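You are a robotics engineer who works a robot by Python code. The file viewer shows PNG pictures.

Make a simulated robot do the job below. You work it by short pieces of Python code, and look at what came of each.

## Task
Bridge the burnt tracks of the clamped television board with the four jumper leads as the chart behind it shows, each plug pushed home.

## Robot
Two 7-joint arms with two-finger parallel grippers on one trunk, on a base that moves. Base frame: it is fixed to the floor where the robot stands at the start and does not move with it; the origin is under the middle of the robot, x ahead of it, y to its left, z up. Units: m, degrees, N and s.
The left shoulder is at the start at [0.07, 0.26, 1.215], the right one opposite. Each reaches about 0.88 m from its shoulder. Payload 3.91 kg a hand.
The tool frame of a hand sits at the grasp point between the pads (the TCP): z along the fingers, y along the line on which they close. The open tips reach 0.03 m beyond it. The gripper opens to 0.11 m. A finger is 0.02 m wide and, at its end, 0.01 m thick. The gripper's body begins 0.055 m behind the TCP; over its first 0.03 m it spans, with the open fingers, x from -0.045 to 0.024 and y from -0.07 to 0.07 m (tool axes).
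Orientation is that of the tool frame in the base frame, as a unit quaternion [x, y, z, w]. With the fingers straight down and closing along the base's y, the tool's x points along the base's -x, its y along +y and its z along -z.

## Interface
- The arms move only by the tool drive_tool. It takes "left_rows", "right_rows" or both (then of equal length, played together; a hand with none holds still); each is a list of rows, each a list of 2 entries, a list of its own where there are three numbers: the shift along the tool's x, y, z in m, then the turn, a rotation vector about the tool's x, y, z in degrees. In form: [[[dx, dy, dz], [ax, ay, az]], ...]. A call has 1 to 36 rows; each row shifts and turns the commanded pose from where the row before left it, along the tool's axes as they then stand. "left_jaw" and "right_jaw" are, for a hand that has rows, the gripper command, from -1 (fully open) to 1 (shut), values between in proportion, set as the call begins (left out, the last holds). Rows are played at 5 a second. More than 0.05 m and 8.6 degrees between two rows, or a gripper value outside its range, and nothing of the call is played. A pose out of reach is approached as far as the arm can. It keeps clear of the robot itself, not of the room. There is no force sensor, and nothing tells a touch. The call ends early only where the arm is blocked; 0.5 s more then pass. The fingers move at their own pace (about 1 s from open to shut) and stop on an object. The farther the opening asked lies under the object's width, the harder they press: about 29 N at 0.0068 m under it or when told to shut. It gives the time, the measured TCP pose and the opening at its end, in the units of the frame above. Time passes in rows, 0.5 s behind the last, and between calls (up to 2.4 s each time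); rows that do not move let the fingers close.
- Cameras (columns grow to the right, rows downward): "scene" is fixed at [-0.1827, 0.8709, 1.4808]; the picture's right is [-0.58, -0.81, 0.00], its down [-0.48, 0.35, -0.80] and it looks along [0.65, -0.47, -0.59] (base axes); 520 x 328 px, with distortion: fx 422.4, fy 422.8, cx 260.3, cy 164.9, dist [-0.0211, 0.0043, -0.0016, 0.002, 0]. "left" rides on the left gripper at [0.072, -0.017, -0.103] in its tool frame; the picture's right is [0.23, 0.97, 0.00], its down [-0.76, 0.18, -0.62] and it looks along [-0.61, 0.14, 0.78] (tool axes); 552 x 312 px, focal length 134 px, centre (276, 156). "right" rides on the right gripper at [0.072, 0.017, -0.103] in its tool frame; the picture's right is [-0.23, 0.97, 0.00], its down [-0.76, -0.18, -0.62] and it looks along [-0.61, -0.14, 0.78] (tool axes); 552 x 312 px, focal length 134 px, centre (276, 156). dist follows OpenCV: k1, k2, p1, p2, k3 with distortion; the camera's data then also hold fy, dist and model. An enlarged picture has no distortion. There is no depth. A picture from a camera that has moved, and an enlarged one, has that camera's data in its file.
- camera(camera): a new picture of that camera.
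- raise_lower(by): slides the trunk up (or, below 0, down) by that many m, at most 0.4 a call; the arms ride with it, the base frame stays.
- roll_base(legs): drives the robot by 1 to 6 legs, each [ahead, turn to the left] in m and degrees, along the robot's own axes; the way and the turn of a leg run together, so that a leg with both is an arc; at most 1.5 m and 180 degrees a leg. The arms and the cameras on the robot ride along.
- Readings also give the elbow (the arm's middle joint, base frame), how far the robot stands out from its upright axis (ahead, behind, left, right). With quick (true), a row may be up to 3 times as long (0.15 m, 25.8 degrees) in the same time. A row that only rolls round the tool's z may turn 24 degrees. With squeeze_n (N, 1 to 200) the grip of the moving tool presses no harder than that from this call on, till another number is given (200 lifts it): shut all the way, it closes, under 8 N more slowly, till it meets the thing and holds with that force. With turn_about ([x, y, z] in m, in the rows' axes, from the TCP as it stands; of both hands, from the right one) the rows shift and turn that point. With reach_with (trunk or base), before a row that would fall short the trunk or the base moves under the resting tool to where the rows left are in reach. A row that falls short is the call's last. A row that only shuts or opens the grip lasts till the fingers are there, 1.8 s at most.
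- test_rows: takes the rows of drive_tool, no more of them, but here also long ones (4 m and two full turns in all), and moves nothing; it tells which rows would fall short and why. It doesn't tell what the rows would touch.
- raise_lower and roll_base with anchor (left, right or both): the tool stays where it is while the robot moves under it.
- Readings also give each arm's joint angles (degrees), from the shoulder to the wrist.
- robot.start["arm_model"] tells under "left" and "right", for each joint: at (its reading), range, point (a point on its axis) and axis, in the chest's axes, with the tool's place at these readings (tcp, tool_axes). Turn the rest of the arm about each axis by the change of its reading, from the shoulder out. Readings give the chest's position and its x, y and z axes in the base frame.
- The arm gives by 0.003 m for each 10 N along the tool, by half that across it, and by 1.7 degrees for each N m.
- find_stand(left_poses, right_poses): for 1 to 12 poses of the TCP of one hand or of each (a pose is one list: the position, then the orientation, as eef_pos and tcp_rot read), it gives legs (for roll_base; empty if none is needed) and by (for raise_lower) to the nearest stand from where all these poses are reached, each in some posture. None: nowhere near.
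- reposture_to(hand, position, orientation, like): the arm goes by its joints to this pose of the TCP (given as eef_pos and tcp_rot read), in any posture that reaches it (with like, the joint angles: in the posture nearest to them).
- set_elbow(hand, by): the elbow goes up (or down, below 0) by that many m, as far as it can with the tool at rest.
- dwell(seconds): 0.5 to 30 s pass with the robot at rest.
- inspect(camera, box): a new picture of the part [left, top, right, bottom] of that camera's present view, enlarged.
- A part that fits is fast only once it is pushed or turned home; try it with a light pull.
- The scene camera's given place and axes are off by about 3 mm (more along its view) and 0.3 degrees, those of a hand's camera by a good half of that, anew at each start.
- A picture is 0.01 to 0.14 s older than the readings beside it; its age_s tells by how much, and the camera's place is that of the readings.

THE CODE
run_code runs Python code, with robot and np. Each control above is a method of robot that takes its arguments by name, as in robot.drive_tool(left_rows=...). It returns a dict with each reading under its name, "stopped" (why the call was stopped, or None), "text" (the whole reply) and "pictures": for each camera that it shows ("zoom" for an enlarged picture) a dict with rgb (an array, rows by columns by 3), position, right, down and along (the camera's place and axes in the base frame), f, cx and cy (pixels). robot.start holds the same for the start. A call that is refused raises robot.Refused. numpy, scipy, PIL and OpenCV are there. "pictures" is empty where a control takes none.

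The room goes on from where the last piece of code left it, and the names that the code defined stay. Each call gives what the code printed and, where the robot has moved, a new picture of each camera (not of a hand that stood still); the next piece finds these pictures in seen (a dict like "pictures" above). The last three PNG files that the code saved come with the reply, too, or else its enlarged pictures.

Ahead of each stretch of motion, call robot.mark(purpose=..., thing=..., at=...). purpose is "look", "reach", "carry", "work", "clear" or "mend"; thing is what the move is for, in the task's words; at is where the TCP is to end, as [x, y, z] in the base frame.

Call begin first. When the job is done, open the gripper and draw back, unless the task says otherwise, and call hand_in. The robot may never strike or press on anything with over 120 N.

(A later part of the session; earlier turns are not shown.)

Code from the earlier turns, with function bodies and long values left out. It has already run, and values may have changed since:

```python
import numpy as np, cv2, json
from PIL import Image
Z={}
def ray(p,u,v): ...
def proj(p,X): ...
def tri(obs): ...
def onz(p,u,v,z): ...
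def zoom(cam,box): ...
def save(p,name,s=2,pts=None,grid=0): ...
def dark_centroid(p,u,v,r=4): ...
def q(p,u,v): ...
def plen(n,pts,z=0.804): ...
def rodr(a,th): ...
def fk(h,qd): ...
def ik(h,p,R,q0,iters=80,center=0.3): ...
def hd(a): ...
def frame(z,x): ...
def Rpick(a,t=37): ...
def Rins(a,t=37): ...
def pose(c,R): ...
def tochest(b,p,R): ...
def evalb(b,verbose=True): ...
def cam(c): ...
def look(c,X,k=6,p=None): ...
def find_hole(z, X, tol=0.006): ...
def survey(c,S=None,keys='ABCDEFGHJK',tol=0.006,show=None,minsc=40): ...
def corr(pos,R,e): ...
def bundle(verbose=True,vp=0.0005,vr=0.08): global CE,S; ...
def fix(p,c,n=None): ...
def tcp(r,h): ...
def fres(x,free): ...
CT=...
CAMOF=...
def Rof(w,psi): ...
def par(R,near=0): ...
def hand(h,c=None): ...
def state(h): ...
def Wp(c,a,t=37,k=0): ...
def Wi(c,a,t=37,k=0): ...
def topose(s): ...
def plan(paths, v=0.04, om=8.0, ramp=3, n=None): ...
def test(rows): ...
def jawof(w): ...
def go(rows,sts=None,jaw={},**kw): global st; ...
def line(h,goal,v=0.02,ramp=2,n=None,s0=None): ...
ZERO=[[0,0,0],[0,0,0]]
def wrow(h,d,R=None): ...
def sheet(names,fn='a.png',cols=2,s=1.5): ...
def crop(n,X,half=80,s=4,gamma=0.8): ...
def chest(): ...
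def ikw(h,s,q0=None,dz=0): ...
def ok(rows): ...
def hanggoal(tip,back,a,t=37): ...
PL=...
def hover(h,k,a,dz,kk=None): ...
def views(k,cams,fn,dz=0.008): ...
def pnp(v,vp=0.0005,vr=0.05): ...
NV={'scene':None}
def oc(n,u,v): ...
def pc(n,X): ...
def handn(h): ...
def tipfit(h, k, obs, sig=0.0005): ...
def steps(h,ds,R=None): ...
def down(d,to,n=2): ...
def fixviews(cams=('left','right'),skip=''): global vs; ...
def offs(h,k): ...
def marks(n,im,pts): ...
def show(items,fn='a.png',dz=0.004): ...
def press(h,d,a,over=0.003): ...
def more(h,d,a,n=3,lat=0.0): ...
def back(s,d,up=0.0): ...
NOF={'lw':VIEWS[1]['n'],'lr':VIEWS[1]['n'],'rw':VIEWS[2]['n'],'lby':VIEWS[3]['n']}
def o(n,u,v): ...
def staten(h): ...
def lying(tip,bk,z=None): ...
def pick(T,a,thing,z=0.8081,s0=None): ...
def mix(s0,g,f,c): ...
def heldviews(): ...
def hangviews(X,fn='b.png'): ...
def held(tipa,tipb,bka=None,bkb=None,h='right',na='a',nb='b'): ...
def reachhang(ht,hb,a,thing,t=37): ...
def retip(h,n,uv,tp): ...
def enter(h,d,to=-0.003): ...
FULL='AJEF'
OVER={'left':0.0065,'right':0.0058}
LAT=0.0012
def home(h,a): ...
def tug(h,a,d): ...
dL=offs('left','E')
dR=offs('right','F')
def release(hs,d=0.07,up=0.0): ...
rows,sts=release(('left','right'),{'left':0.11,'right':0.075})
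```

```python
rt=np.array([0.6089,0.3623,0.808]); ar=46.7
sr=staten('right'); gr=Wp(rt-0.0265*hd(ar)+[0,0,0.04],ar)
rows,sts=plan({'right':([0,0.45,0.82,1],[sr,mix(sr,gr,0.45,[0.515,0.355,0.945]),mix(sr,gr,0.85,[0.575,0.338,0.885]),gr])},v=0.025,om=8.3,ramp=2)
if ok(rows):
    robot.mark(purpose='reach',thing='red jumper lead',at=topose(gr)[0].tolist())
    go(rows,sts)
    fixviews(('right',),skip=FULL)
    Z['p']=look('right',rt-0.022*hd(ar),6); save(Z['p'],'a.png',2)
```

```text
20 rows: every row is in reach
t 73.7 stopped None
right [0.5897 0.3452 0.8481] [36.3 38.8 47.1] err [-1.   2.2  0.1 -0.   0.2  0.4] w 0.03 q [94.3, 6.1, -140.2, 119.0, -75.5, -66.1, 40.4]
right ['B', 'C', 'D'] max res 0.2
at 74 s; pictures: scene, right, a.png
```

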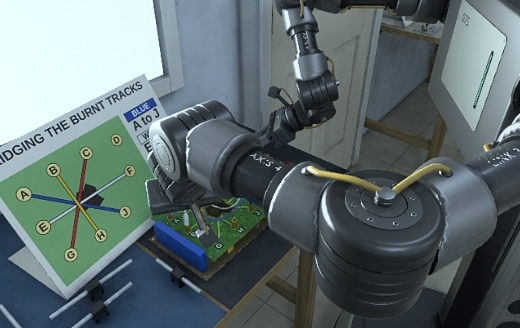

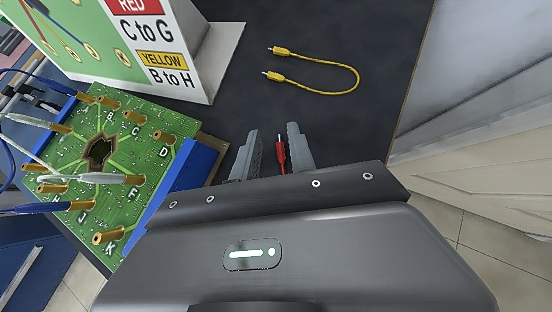

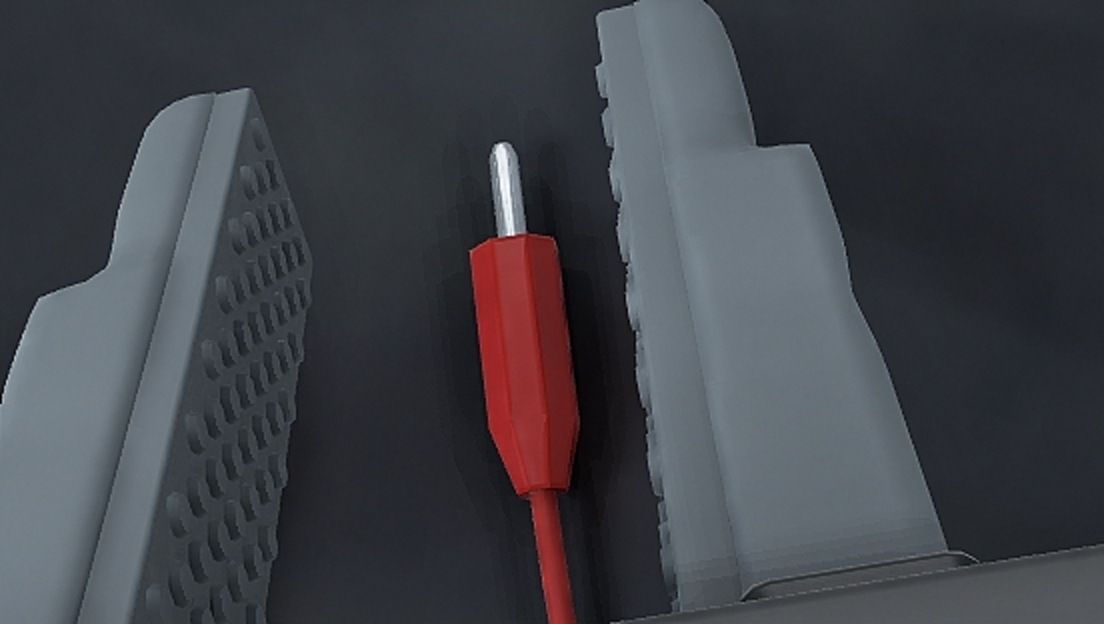

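```python
T,ar=lying((502,142),(543,492))
Z['y']=look('right',[0.72,0.42,0.808],4.5); CAMOF['y']='right'; NOF['y']=NV['right'].copy(); save(Z['y'],'y.png',2)
pick(T,ar,'red jumper lead')
fixviews(('right',),skip=FULL); print(staten('right'))
```

```text
tip [0.609  0.3625 0.808 ] len 0.04374714640890373 head 45.030863605810474
5 rows: every row is in reach
t 75.2 stopped None
right [0.5901 0.3431 0.8077] [37.6 37.5 44.9] err [-0.2 -0.6 -0.4  0.2  0.  -0.2] w 0.03 q [87.2, 7.2, -139.0, 112.0, -73.2, -68.9, 35.8]
t 76.0 stopped None
right [0.5894 0.3433 0.808 ] [37.6 37.5 44.9] err  w 0.0092 q [87.3, 7.1, -138.9, 112.1, -73.3, -68.8, 35.9]
right ['C', 'D'] max res 0.1
[ 0.5904  0.3435  0.8083 37.6069 37.4799 44.9189]
at 76 s; pictures: scene, right, y.png, a.png
```

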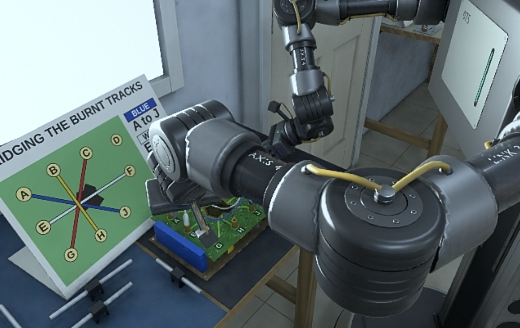

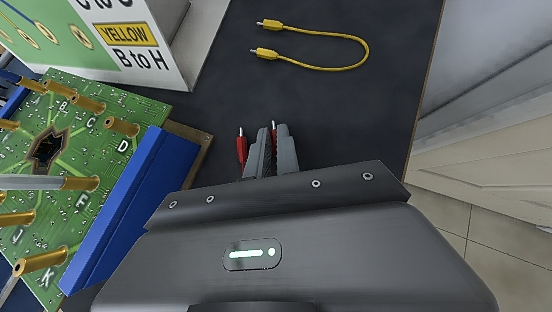

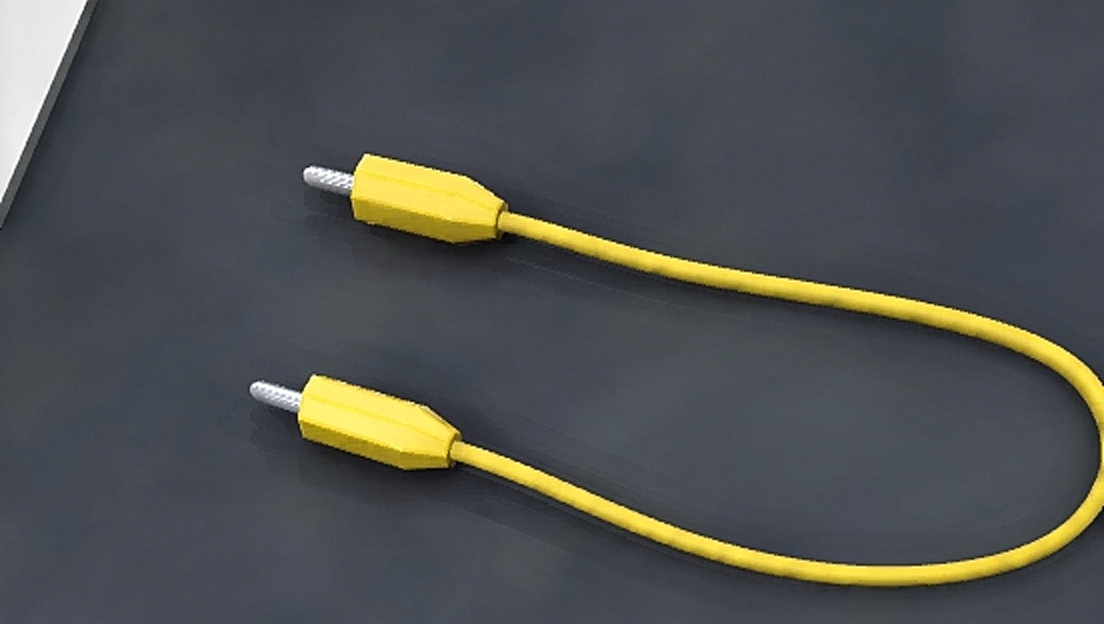

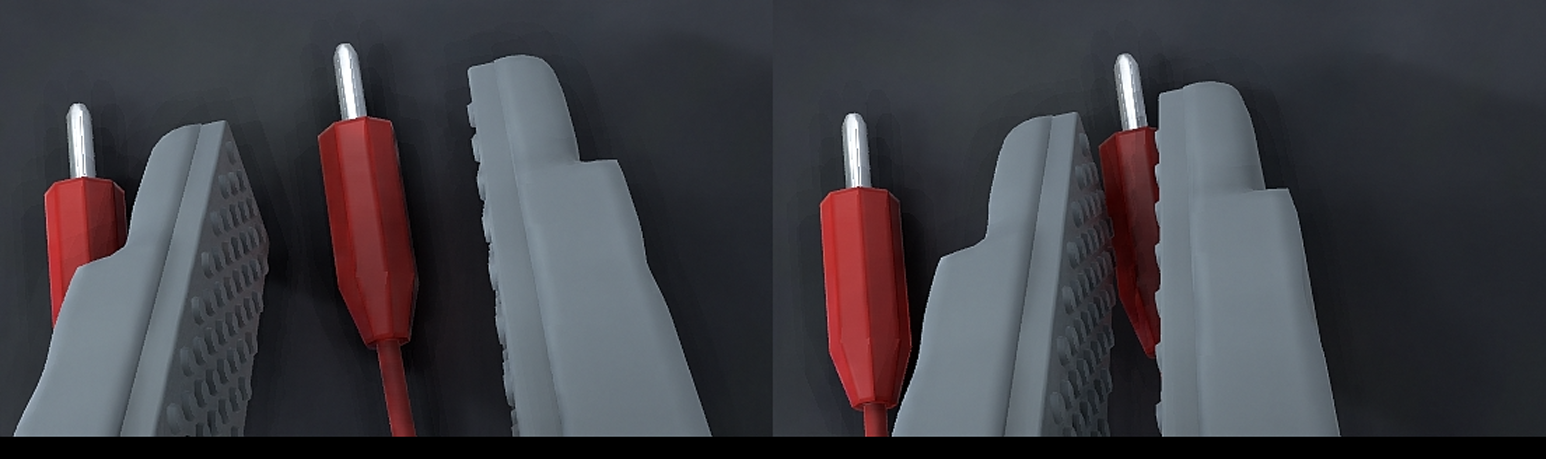

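```python
sl,sr=state('left'),staten('right')
g=Wi([0.455,0.49,1.19],100,k=-1); gl=Wi([0.39,0.528,0.98],-10)
W=[sr,mix(sr,g,0.06,[0.583,0.336,0.86]),mix(sr,g,0.5,[0.555,0.325,1.02]),mix(sr,g,0.8,[0.51,0.385,1.15]),g]
rows,sts=plan({'left':([0,0.45,0.9,1],[sl,sl,gl,gl]),'right':([0,0.1,0.5,0.8,1],W)},v=0.024,om=8.3,ramp=4)
if ok(rows):
    robot.mark(purpose='carry',thing='red jumper lead',at=topose(g)[0].tolist())
    go(rows,sts)
```

```text
26 rows: every row is in reach
t 81.8 stopped None
left [0.3907 0.5287 0.9795] [ 36.4  -6.5 169.8] err [ 0.7  0.7 -0.5 -0.1 -0.1 -0.2] w 0.0301 q [85.5, 36.3, -83.4, 110.7, -58.8, -10.1, 100.2]
right [0.4577 0.4905 1.1918] [ -6.9  36.4 -79.9] err [ 2.7  0.5  1.8 -0.5 -0.   0.1] w 0.0093 q [123.0, 19.1, -98.6, 101.5, -54.5, 8.6, 132.1]
at 84 s; pictures: scene, right, left
```

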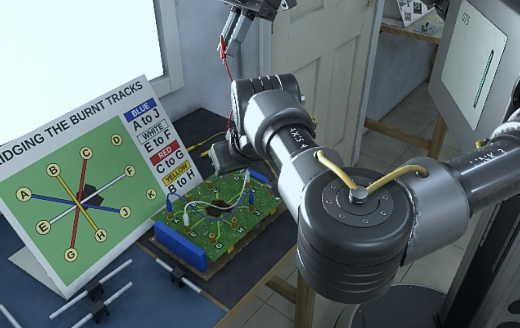

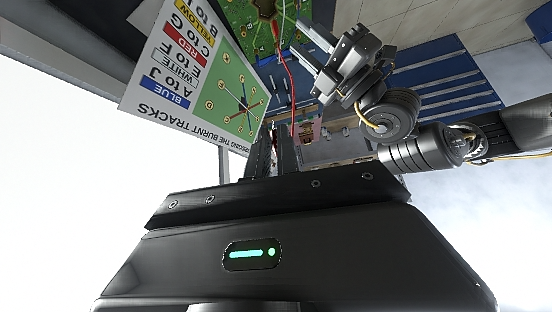

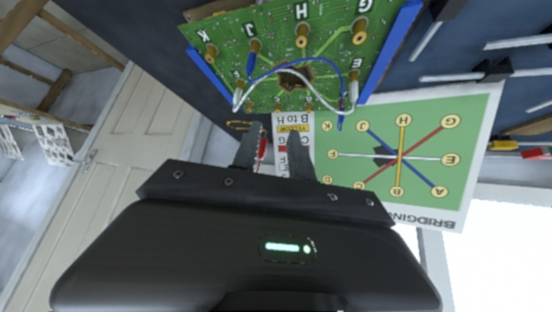

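```python
fixviews(skip=FULL)
heldviews(); hangviews([0.436,0.508,0.972])
```

```text
left ['B', 'C', 'D', 'G', 'H', 'K'] max res 0.1
right ['B', 'G'] max res 0.1
at 84 s; pictures: a.png, b.png
```

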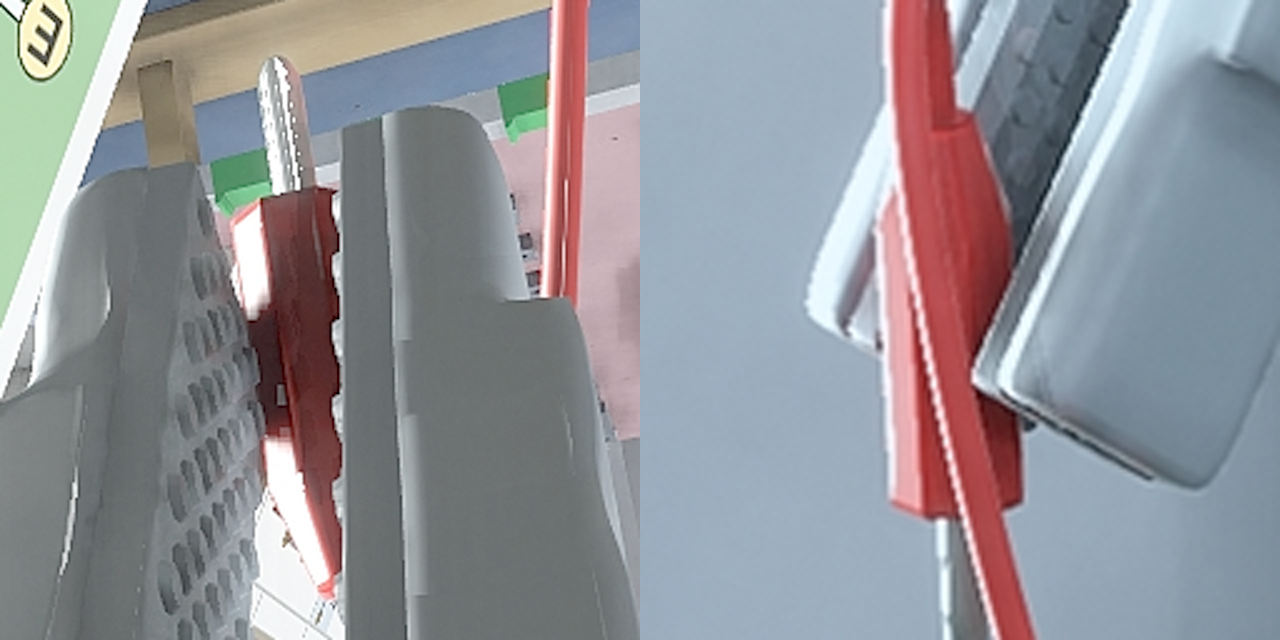

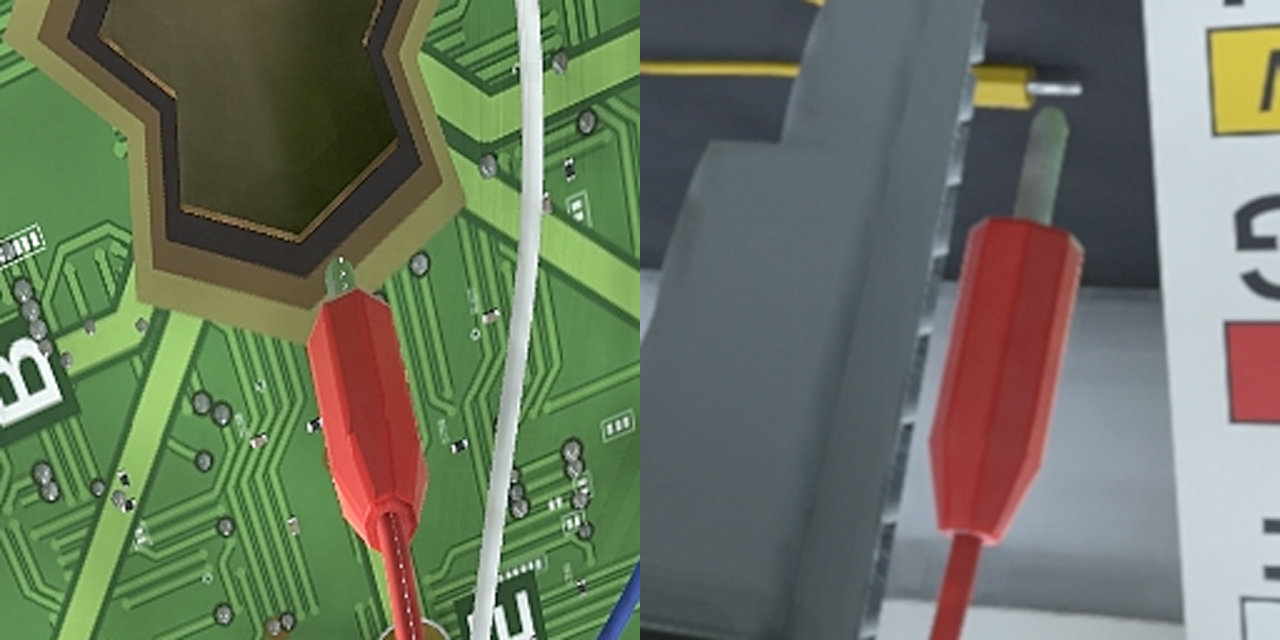

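```python
Image.fromarray(np.hstack([crop('a',staten('right')[:3]-[0,0,0.003],128,2.5,0.6),crop('b',staten('right')[:3]-[0,0,0.004],80,4)])).save('a.png')
hb,e=tri([oc('c',392,522),oc('e',967-640,535)]); ht,e2=tri([oc('c',339,257),oc('e',1054-640,107)]); print(hb,e,ht,e2,ht-hb,np.linalg.norm(ht-hb))
NVR=NV['right'].copy(); HR=handn('right')
reachhang(ht,hb,-10,'red jumper lead, second plug')
```

```text
[0.4307 0.5129 0.9953] [0.1, 0.1] [0.4308 0.5139 0.9511] [0.3, 0.3] [ 0.0001  0.001  -0.0442] 0.04422299855504317
6 rows: every row is in reach
t 85.9 stopped None
left [0.4355 0.5128 0.9784] [ 36.5  -5.8 170.3] err [-0.   0.3  0.5  0.1  0.6  0.3] w 0.0318 q [86.0, 29.2, -84.8, 105.2, -58.0, -12.1, 101.5]
left ['B', 'C', 'D', 'K'] max res 0.1
right ['B'] max res 0.1
at 86 s; pictures: scene, left, a.png, b.png
```

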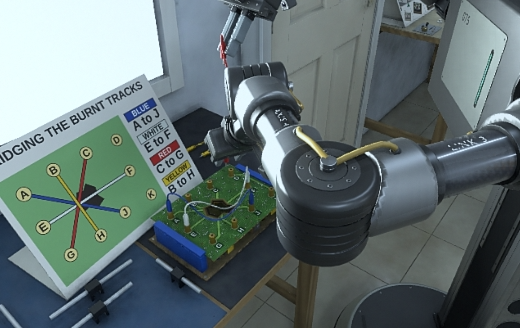

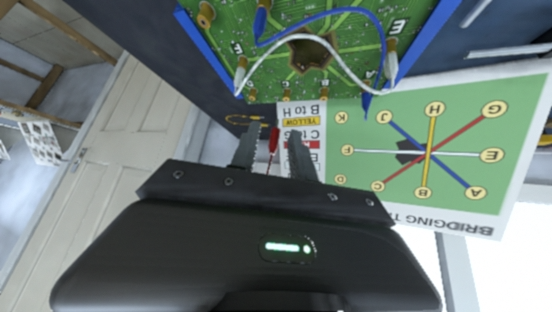

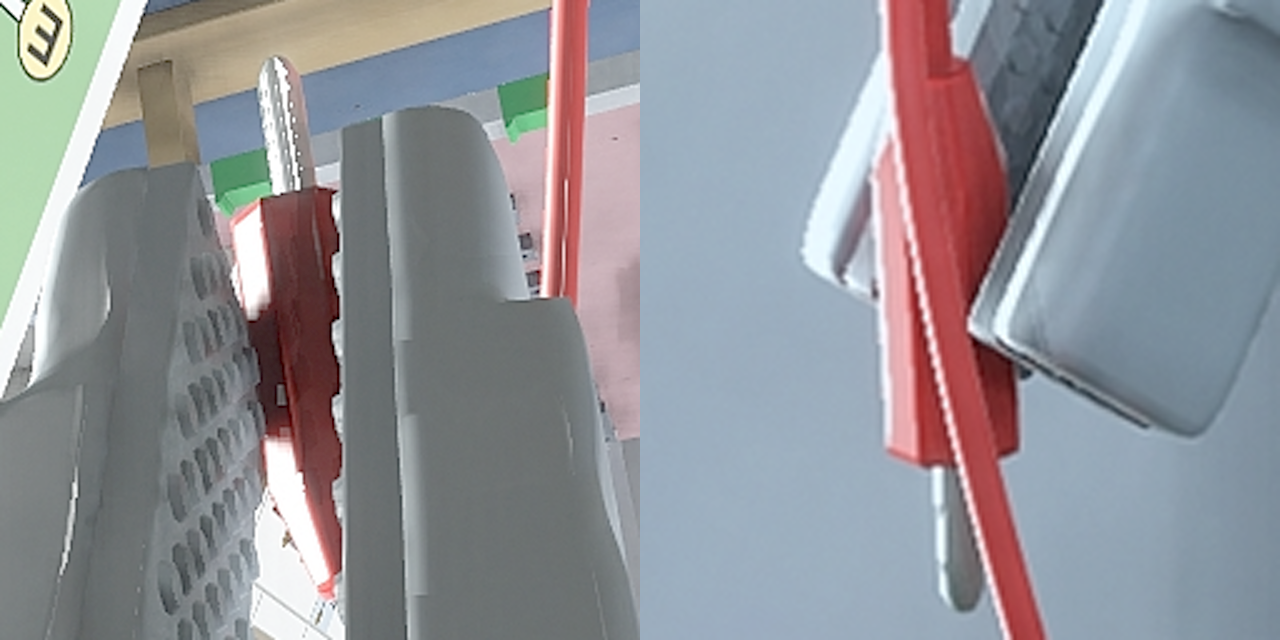

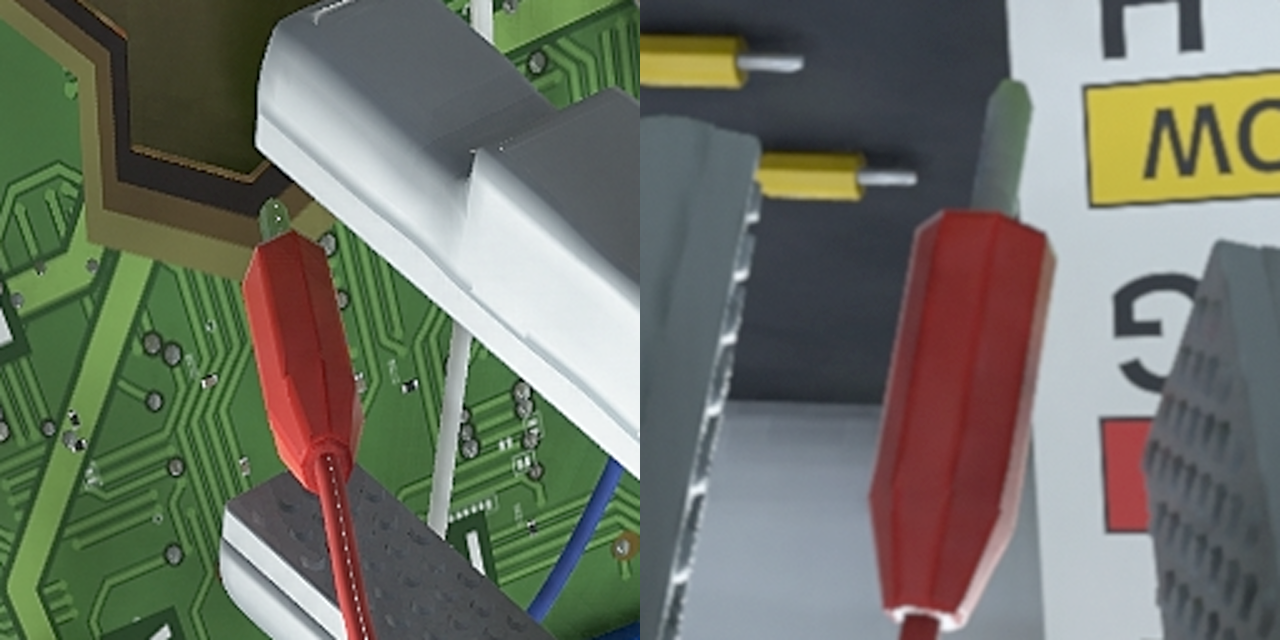

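```python
tpl=held((1016-640,80),(273,199),(920-640,620),(329,463),h='left',na='e',nb='c')
nv=NV['right']; NV['right']=NVR
p,R=HR; tip,e=tri([oc('a',275,55),oc('b',962-640,612)]); bk,e2=tri([oc('a',352,600),oc('b',938-640,68)]); d=R.T@(tip-bk)
print('right tip',R.T@(tip-p),e,'back',R.T@(bk-p),e2,np.linalg.norm(d),np.degrees(np.arctan2(d[0],d[2]))); tpr=R.T@(tip-p)
NV['right']=nv
go({'left':[ZERO]},jaw={'left':1.0})
fixviews(skip=FULL); hangviews((ht+hb)/2)
```

```text
tip tool [0.0118 0.001  0.0456] [0.3, 0.3]
back tool [-0.0147  0.0002  0.0099] [0.1, 0.1] len 0.04441441889128368 angle 36.627685782773554
right tip [ 0.0081 -0.0002  0.0488] [0.0, 0.0] back [-0.0185  0.      0.0132] [0.8, 0.8] 0.044457513225003395 36.7153690115151
t 86.6 stopped None
left [0.4356 0.5125 0.9788] [ 36.6  -5.9 170.3] err  w 0.0095 q [86.0, 29.2, -84.7, 105.2, -58.1, -12.0, 101.5]
left ['B', 'C', 'D', 'K'] max res 0.1
right ['B'] max res 0.1
at 87 s; pictures: scene, left, b.png
```

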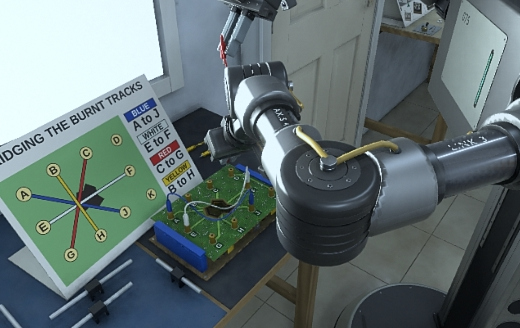

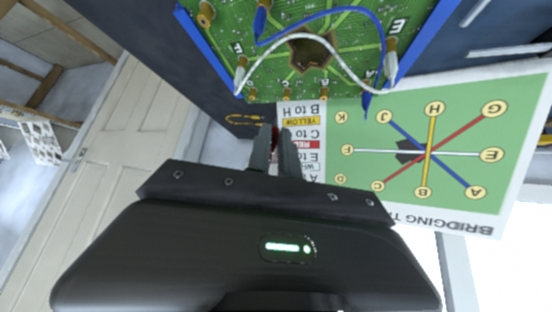

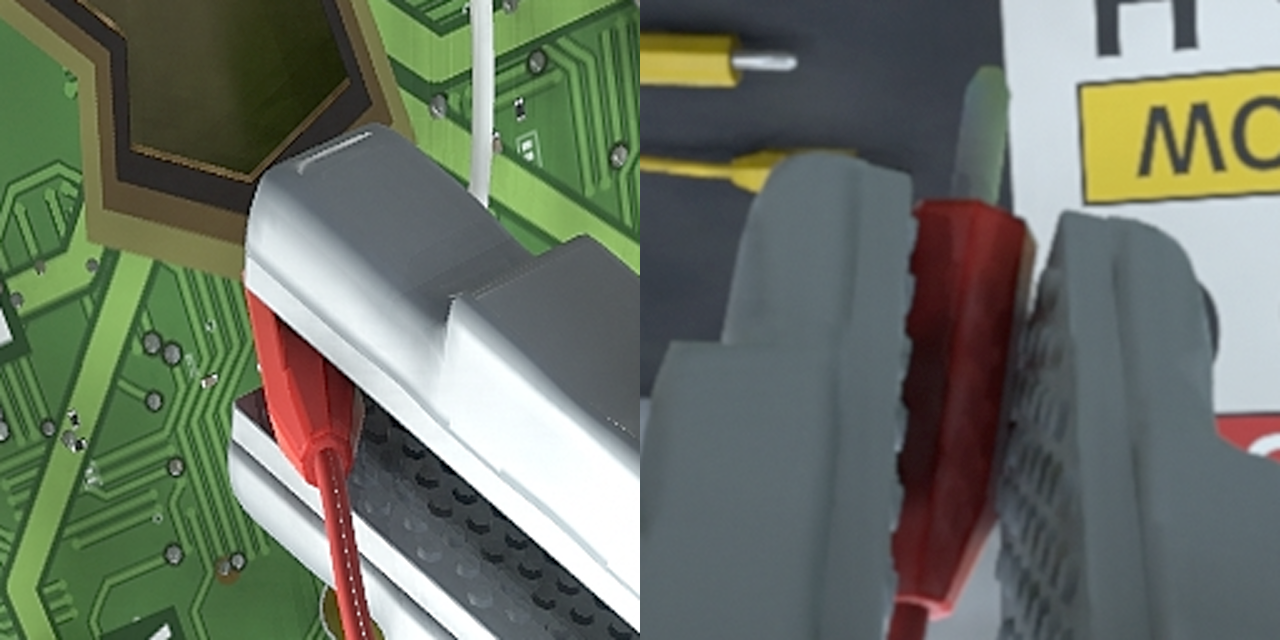

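```python
p,R=handn('left'); bk,e=tri([oc('e',912-640,608),oc('c',327,457)]); bt=R.T@(bk-p); print('back tool',bt,e)
tpl2=retip('left','e',(993-640,66),tpl+(bt-[-0.0147,0.0002,0.0099])); d=tpl2-bt; print(tpl2,np.linalg.norm(d),np.degrees(np.arctan2(d[0],d[2])))
AX=lambda t:np.array([np.sin(np.radians(t)),0,np.cos(np.radians(t))])
PL['left']=(tpl2,AX(36.6))
rd=tpr-CT['right'][0]; PL['right']=(tpr-0.001*rd/np.linalg.norm(rd),AX(36.8))
gl=hover('left','G',-5,0.005); gr=hover('right','C',108,0.005)
sl,sr=staten('left'),staten('right')
l1=mix(sl,gl,0.5,[0.393,0.562,0.972]); l2=mix(sl,gl,0.95,gl[:3]+[0.002,-0.002,0.038])
r1=mix(sr,gr,0.3,[0.468,0.498,1.13]); r2=mix(sr,gr,0.62,[0.49,0.512,1.02])
rows,sts=plan({'left':([0,0.3,0.62,1],[sl,l1,l2,gl]),'right':([0,0.3,0.62,1],[sr,r1,r2,gr])},v=0.024)
print(np.round(np.linalg.norm(sts['left'][:,:3]-sts['right'][:,:3],axis=1),3))
if ok(rows):
    robot.mark(purpose='carry',thing='red jumper lead, to sockets G and C',at=topose(gr)[0].tolist())
    go(rows,sts)
    fixviews(skip=FULL); dL=offs('left','G'); dR=offs('right','C')
    show([('left','G','left',64),('left','G','scene',40),('left','G','right',64),('right','C','right',64),('right','C','left',50),('right','C','scene',40)])
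```

```text
back tool [-0.0142 -0.0002  0.0109] [0.2, 0.2]
[ 0.0121 -0.0002  0.0467] 0.04440670167448698 36.4533423695639
[0.215 0.213 0.208 0.199 0.19  0.184 0.181 0.181 0.182 0.181 0.177 0.173 0.171 0.17  0.17  0.17  0.17 ]
16 rows: every row is in reach
t 90.3 stopped None
left [0.3541 0.6018 0.9021] [ 36.7  -3.5 174.5] err [-0.2 -2.6 -1.2  0.2 -0.4 -0.5] w 0.0095 q [77.0, 43.6, -86.1, 102.1, -49.6, -9.7, 85.9]
right [0.5036 0.5203 0.901 ] [-10.9  35.  -72.1] err [ 1.2  0.3 -1.2  0.5 -0.  -0.1] w 0.0092 q [92.1, 19.1, -112.0, 90.1, -33.0, -6.4, 101.6]
left ['G', 'H'] max res 0.2
right ['C', 'D', 'G', 'H', 'K'] max res 0.2
left G tip - socket mm [ 0.4  -0.56  4.05] axis [ 0.005 -0.001 -1.   ]
right C tip - socket mm [ 1.47 -0.54  4.15] axis [ 0.006 -0.003 -1.   ]
at 90 s; pictures: scene, right, left, a.png
```

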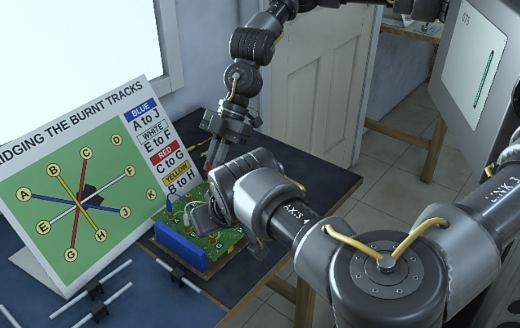

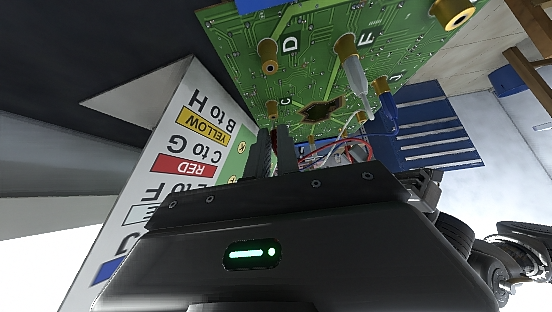

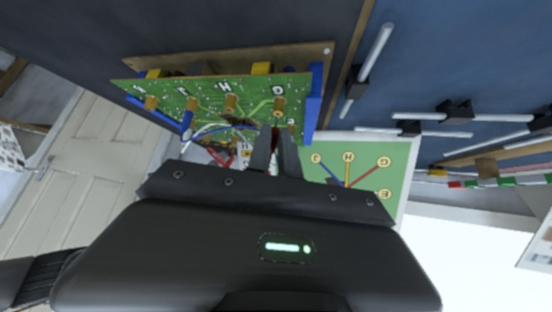

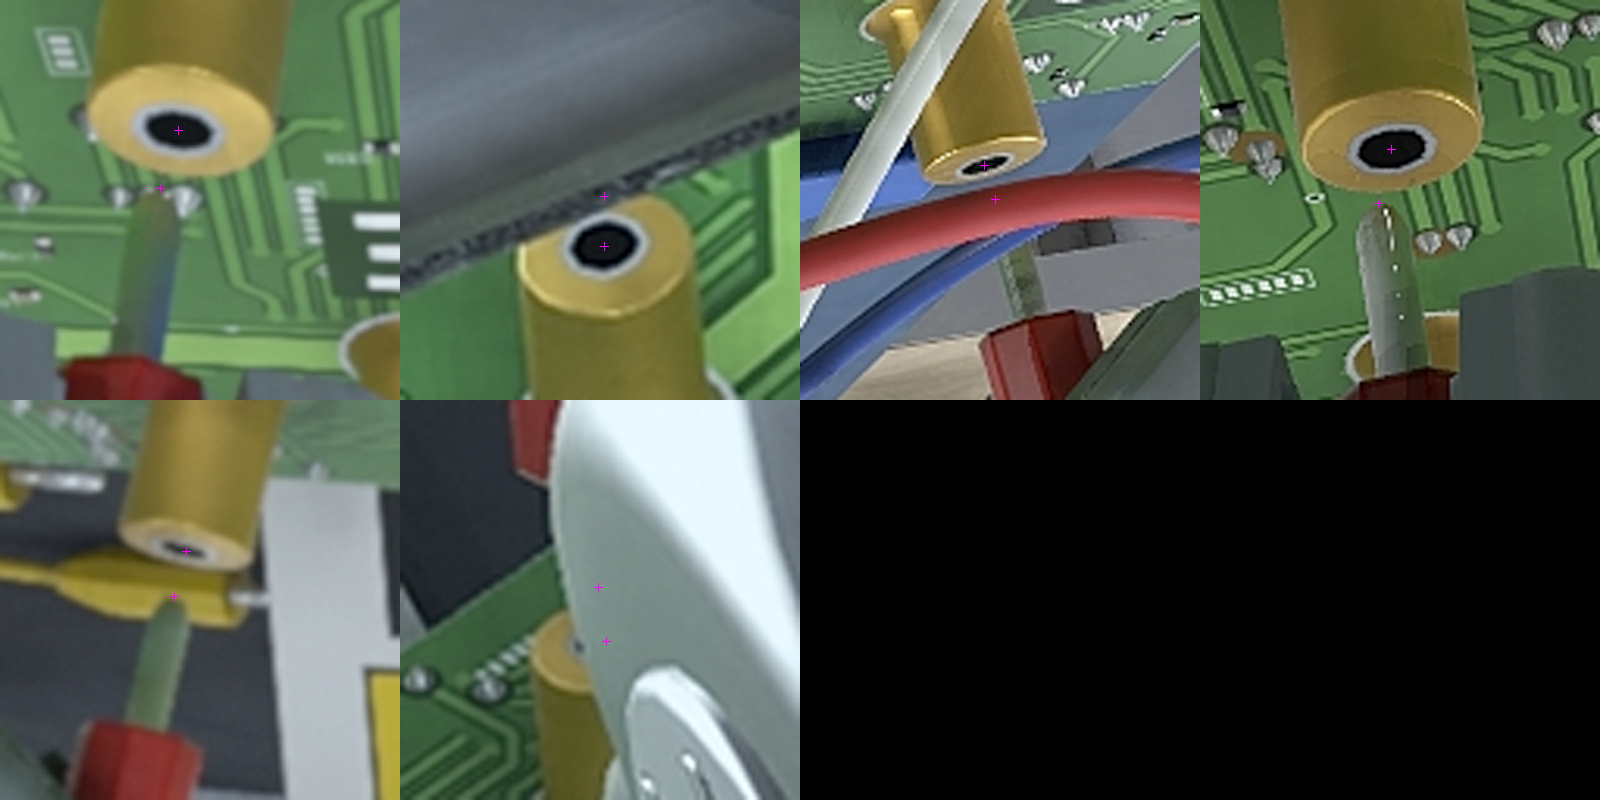

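```python
p,R=handn('left'); T=p+R@PL['left'][0]
im=crop('Gr',S['G']+[0,0,0.011],64,6); im=marks('Gr',im,[S['G']]+[T+[0,0,z] for z in(0,0.006,0.009,0.012)])
im2=crop('Gl',S['G']+[0,0,0.008],64,6); im2=marks('Gl',im2,[S['G']]+[T+[0,0,z] for z in(0,0.006,0.009,0.012)])
Image.fromarray(np.hstack([im,im2])).save('a.png')
for z in(0,0.006,0.009,0.012): print(z,pc('Gr',T+[0,0,z]),pc('Gl',T+[0,0,z]))
print(pc('Gr',S['G']),pc('Gl',S['G']))
```

```text
0 [338.4433 262.2483] [325.5856 254.3584]
0.006 [368.1677 364.8484] [300.1164 418.6268]
0.009 [383.1666 416.6205] [287.1876 502.0129]
0.012 [398.2578 468.7111] [274.1269 586.2505]
[318.8879 197.4873] [360.6824 141.6447]
at 90 s; pictures: a.png
```

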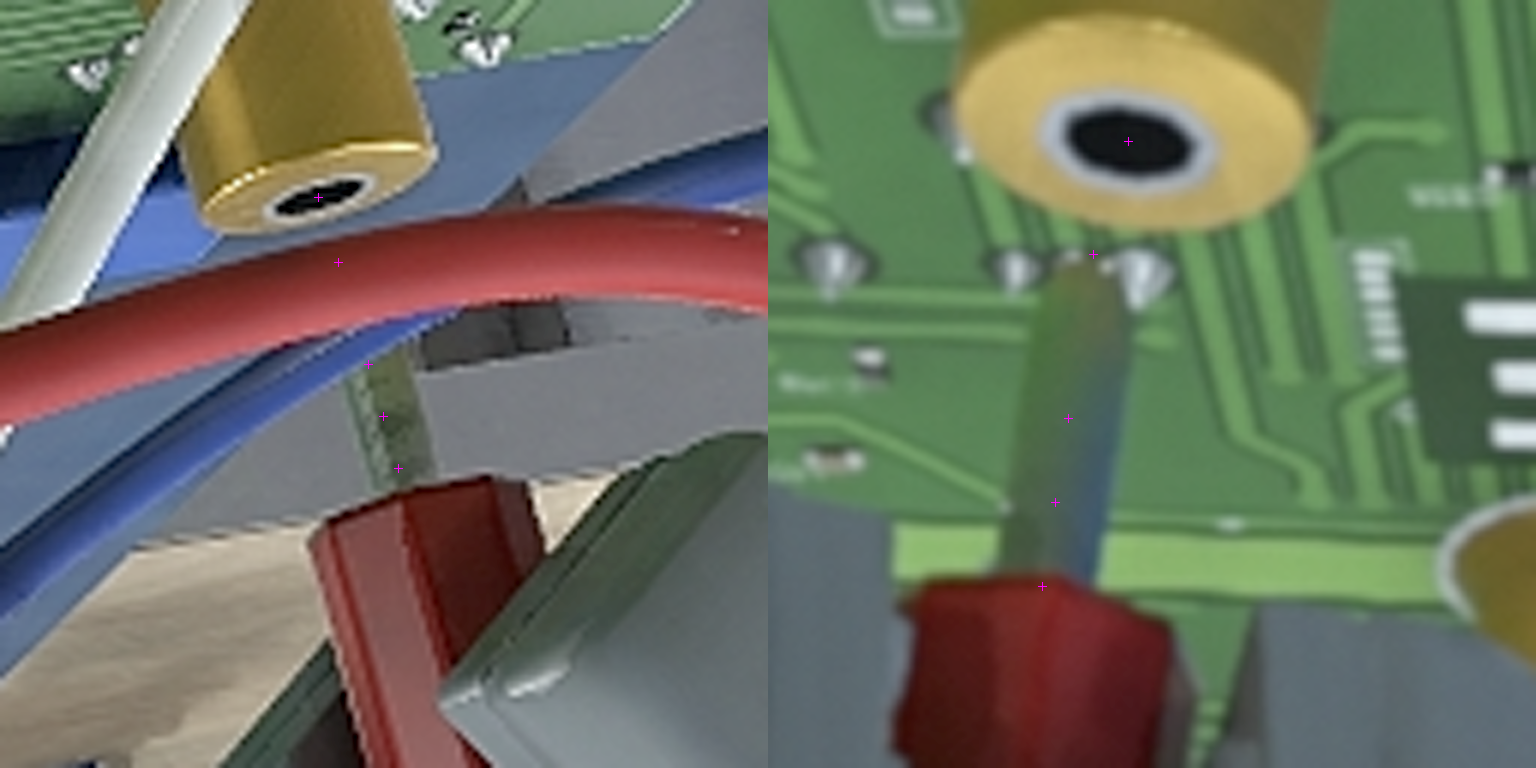

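```python
dL=tipfit('left','G',[('Gl',324,252),('Gr',345,262)],sig=0.001)
robot.mark(purpose='work',thing='red plugs, pressed home in G and C',at=(handn('right')[0]-dR-[0,0,0.0142]).tolist())
go({'left':enter('left',dL),'right':enter('right',dR)})
FULL='AJEFGC'
fixviews(skip=FULL); dL=offs('left','G'); dR=offs('right','C')
ITEMS=[('left','G','left',64),('left','G','right',50),('right','C','right',64),('right','C','left',50)]
show(ITEMS)
```

```text
left G prior [ 0.4  -0.56  4.05] fit [ 0.12 -0.63  4.13] res [-0.3 -0.1  0.1 -0.  -0.1 -0.1  0.2  0.2  0.1]
t 91.6 stopped None
left [0.3539 0.604  0.8958] [ 36.6  -3.5 174.6] err  w 0.0095 q [76.2, 43.6, -86.2, 101.5, -48.9, -9.7, 85.0]
right [0.5012 0.5207 0.8943] [-10.9  34.9 -72.1] err  w 0.0092 q [91.3, 18.8, -112.0, 89.6, -32.6, -6.9, 101.2]
left ['H'] max res 0.0
right ['D', 'H', 'K'] max res 0.2
left G tip - socket mm [-0.41  0.02 -2.52] axis [ 0.003 -0.001 -1.   ]
right C tip - socket mm [-0.01 -0.27 -3.18] axis [ 0.006 -0.003 -1.   ]
at 92 s; pictures: scene, right, left, a.png
```

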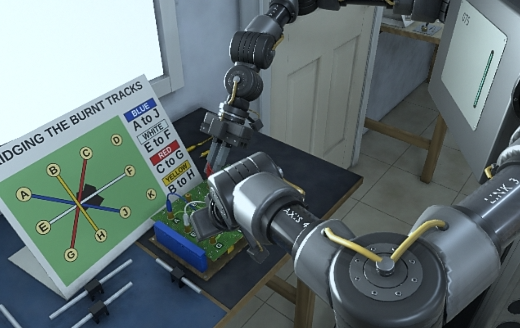

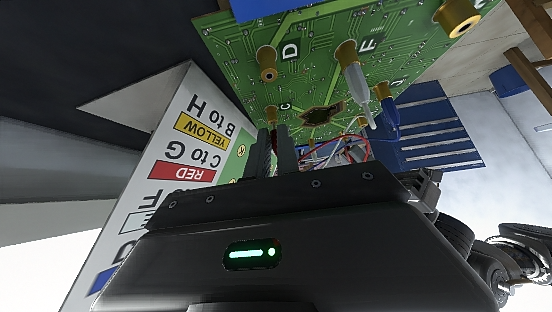

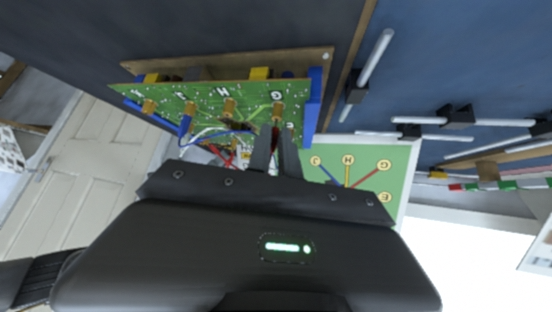

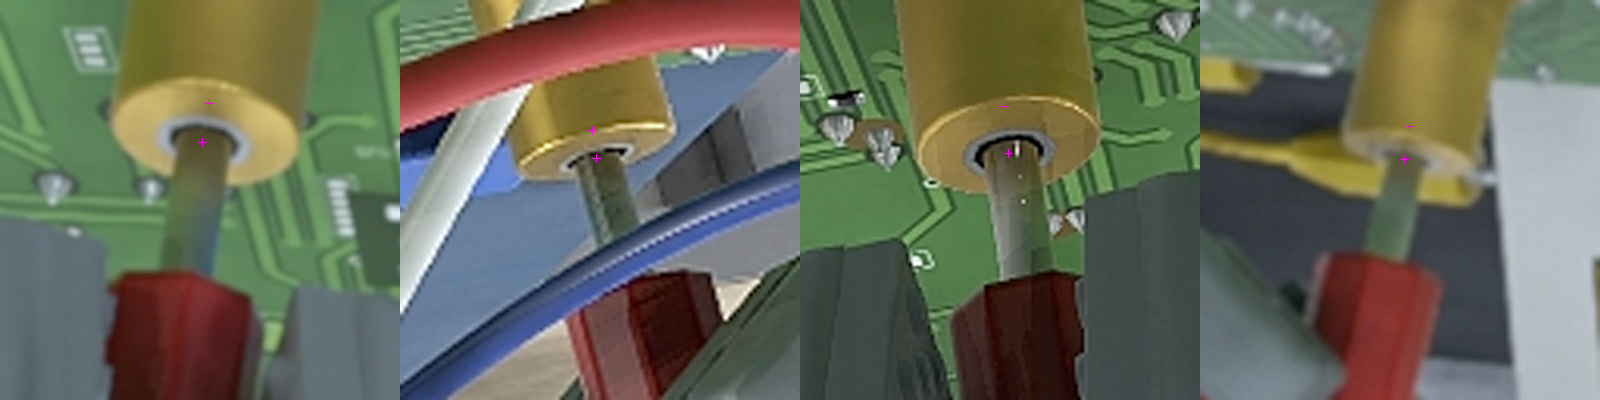

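```python
go({'left':home('left',-5),'right':home('right',108)})
fixviews(skip=FULL); dL=offs('left','G'); dR=offs('right','C')
show(ITEMS)
```

```text
t 93.1 stopped None
left [0.3538 0.6026 0.8837] [ 36.9  -3.3 174.7] err  w 0.0095 q [75.9, 43.3, -88.3, 100.6, -46.4, -10.0, 84.2]
right [0.5019 0.5206 0.8835] [-10.7  35.4 -72.3] err  w 0.0093 q [90.6, 18.4, -113.6, 88.9, -30.6, -7.4, 100.8]
left ['H'] max res 0.0
right ['D', 'H', 'K'] max res 0.2
left G tip - socket mm [ -0.11  -0.06 -14.58] axis [ 0.007  0.002 -1.   ]
right C tip - socket mm [  0.01   0.12 -14.29] axis [ 0.009  0.005 -1.   ]
at 93 s; pictures: scene, right, left, a.png
```

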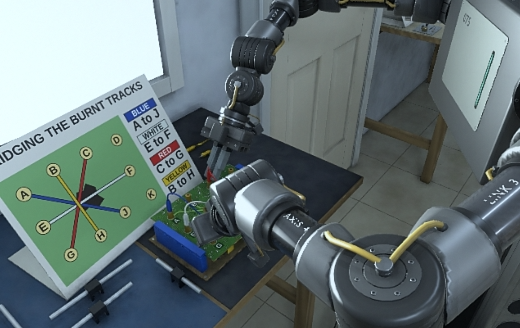

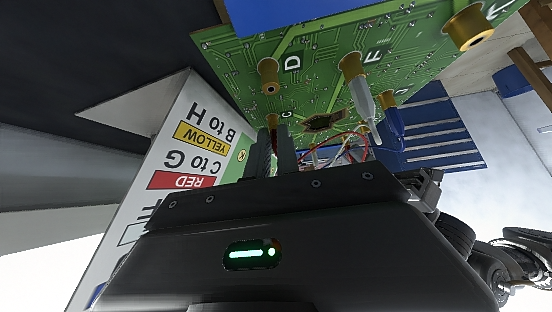

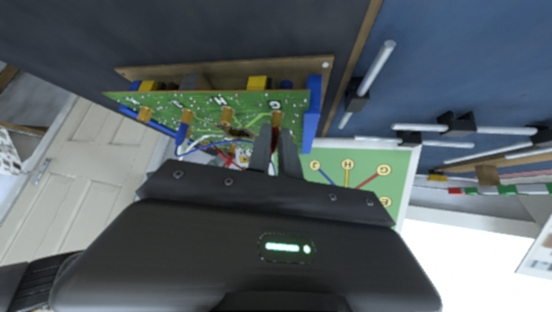

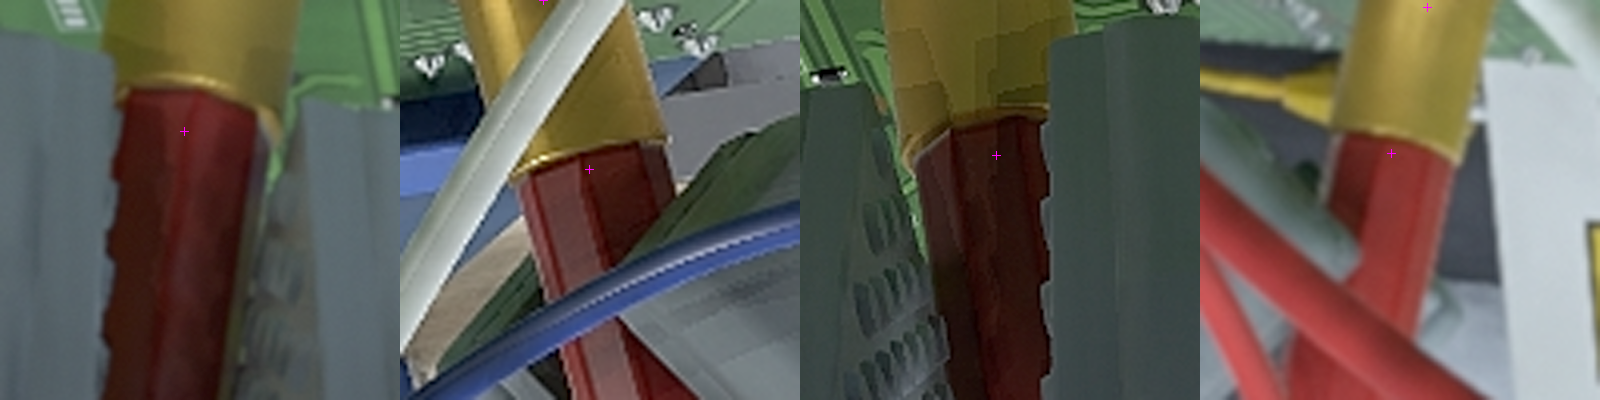

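```python
robot.mark(purpose='work',thing='red plugs, light pull',at=(handn('right')[0]+[0,0,0.001]).tolist())
go({'left':tug('left',-5,dL),'right':tug('right',108,dR)})
fixviews(skip=FULL); dL=offs('left','G'); dR=offs('right','C')
show(ITEMS)
Z['a']=look('left',[0.43,0.55,0.9],3); Z['b']=look('right',[0.43,0.54,0.9],2.5); Z['c']=look('scene',[0.44,0.55,0.9],4); sheet('abc','b.png',s=1.4)
```

```text
t 94.5 stopped None
left [0.3536 0.6041 0.8846] [ 36.4  -3.6 174.8] err  w 0.0095 q [76.2, 43.3, -88.2, 100.9, -47.1, -9.8, 84.8]
right [0.5024 0.5213 0.8825] [-11.1  34.7 -72.2] err  w 0.0092 q [90.9, 18.4, -113.3, 89.0, -31.2, -6.7, 101.0]
left ['H'] max res 0.0
right ['D', 'H', 'K'] max res 0.1
left G tip - socket mm [ -0.99   0.23 -14.17] axis [-0.    -0.004 -1.   ]
right C tip - socket mm [ -0.01   0.05 -14.35] axis [ 0.004 -0.006 -1.   ]
at 95 s; pictures: scene, a.png, b.png
```

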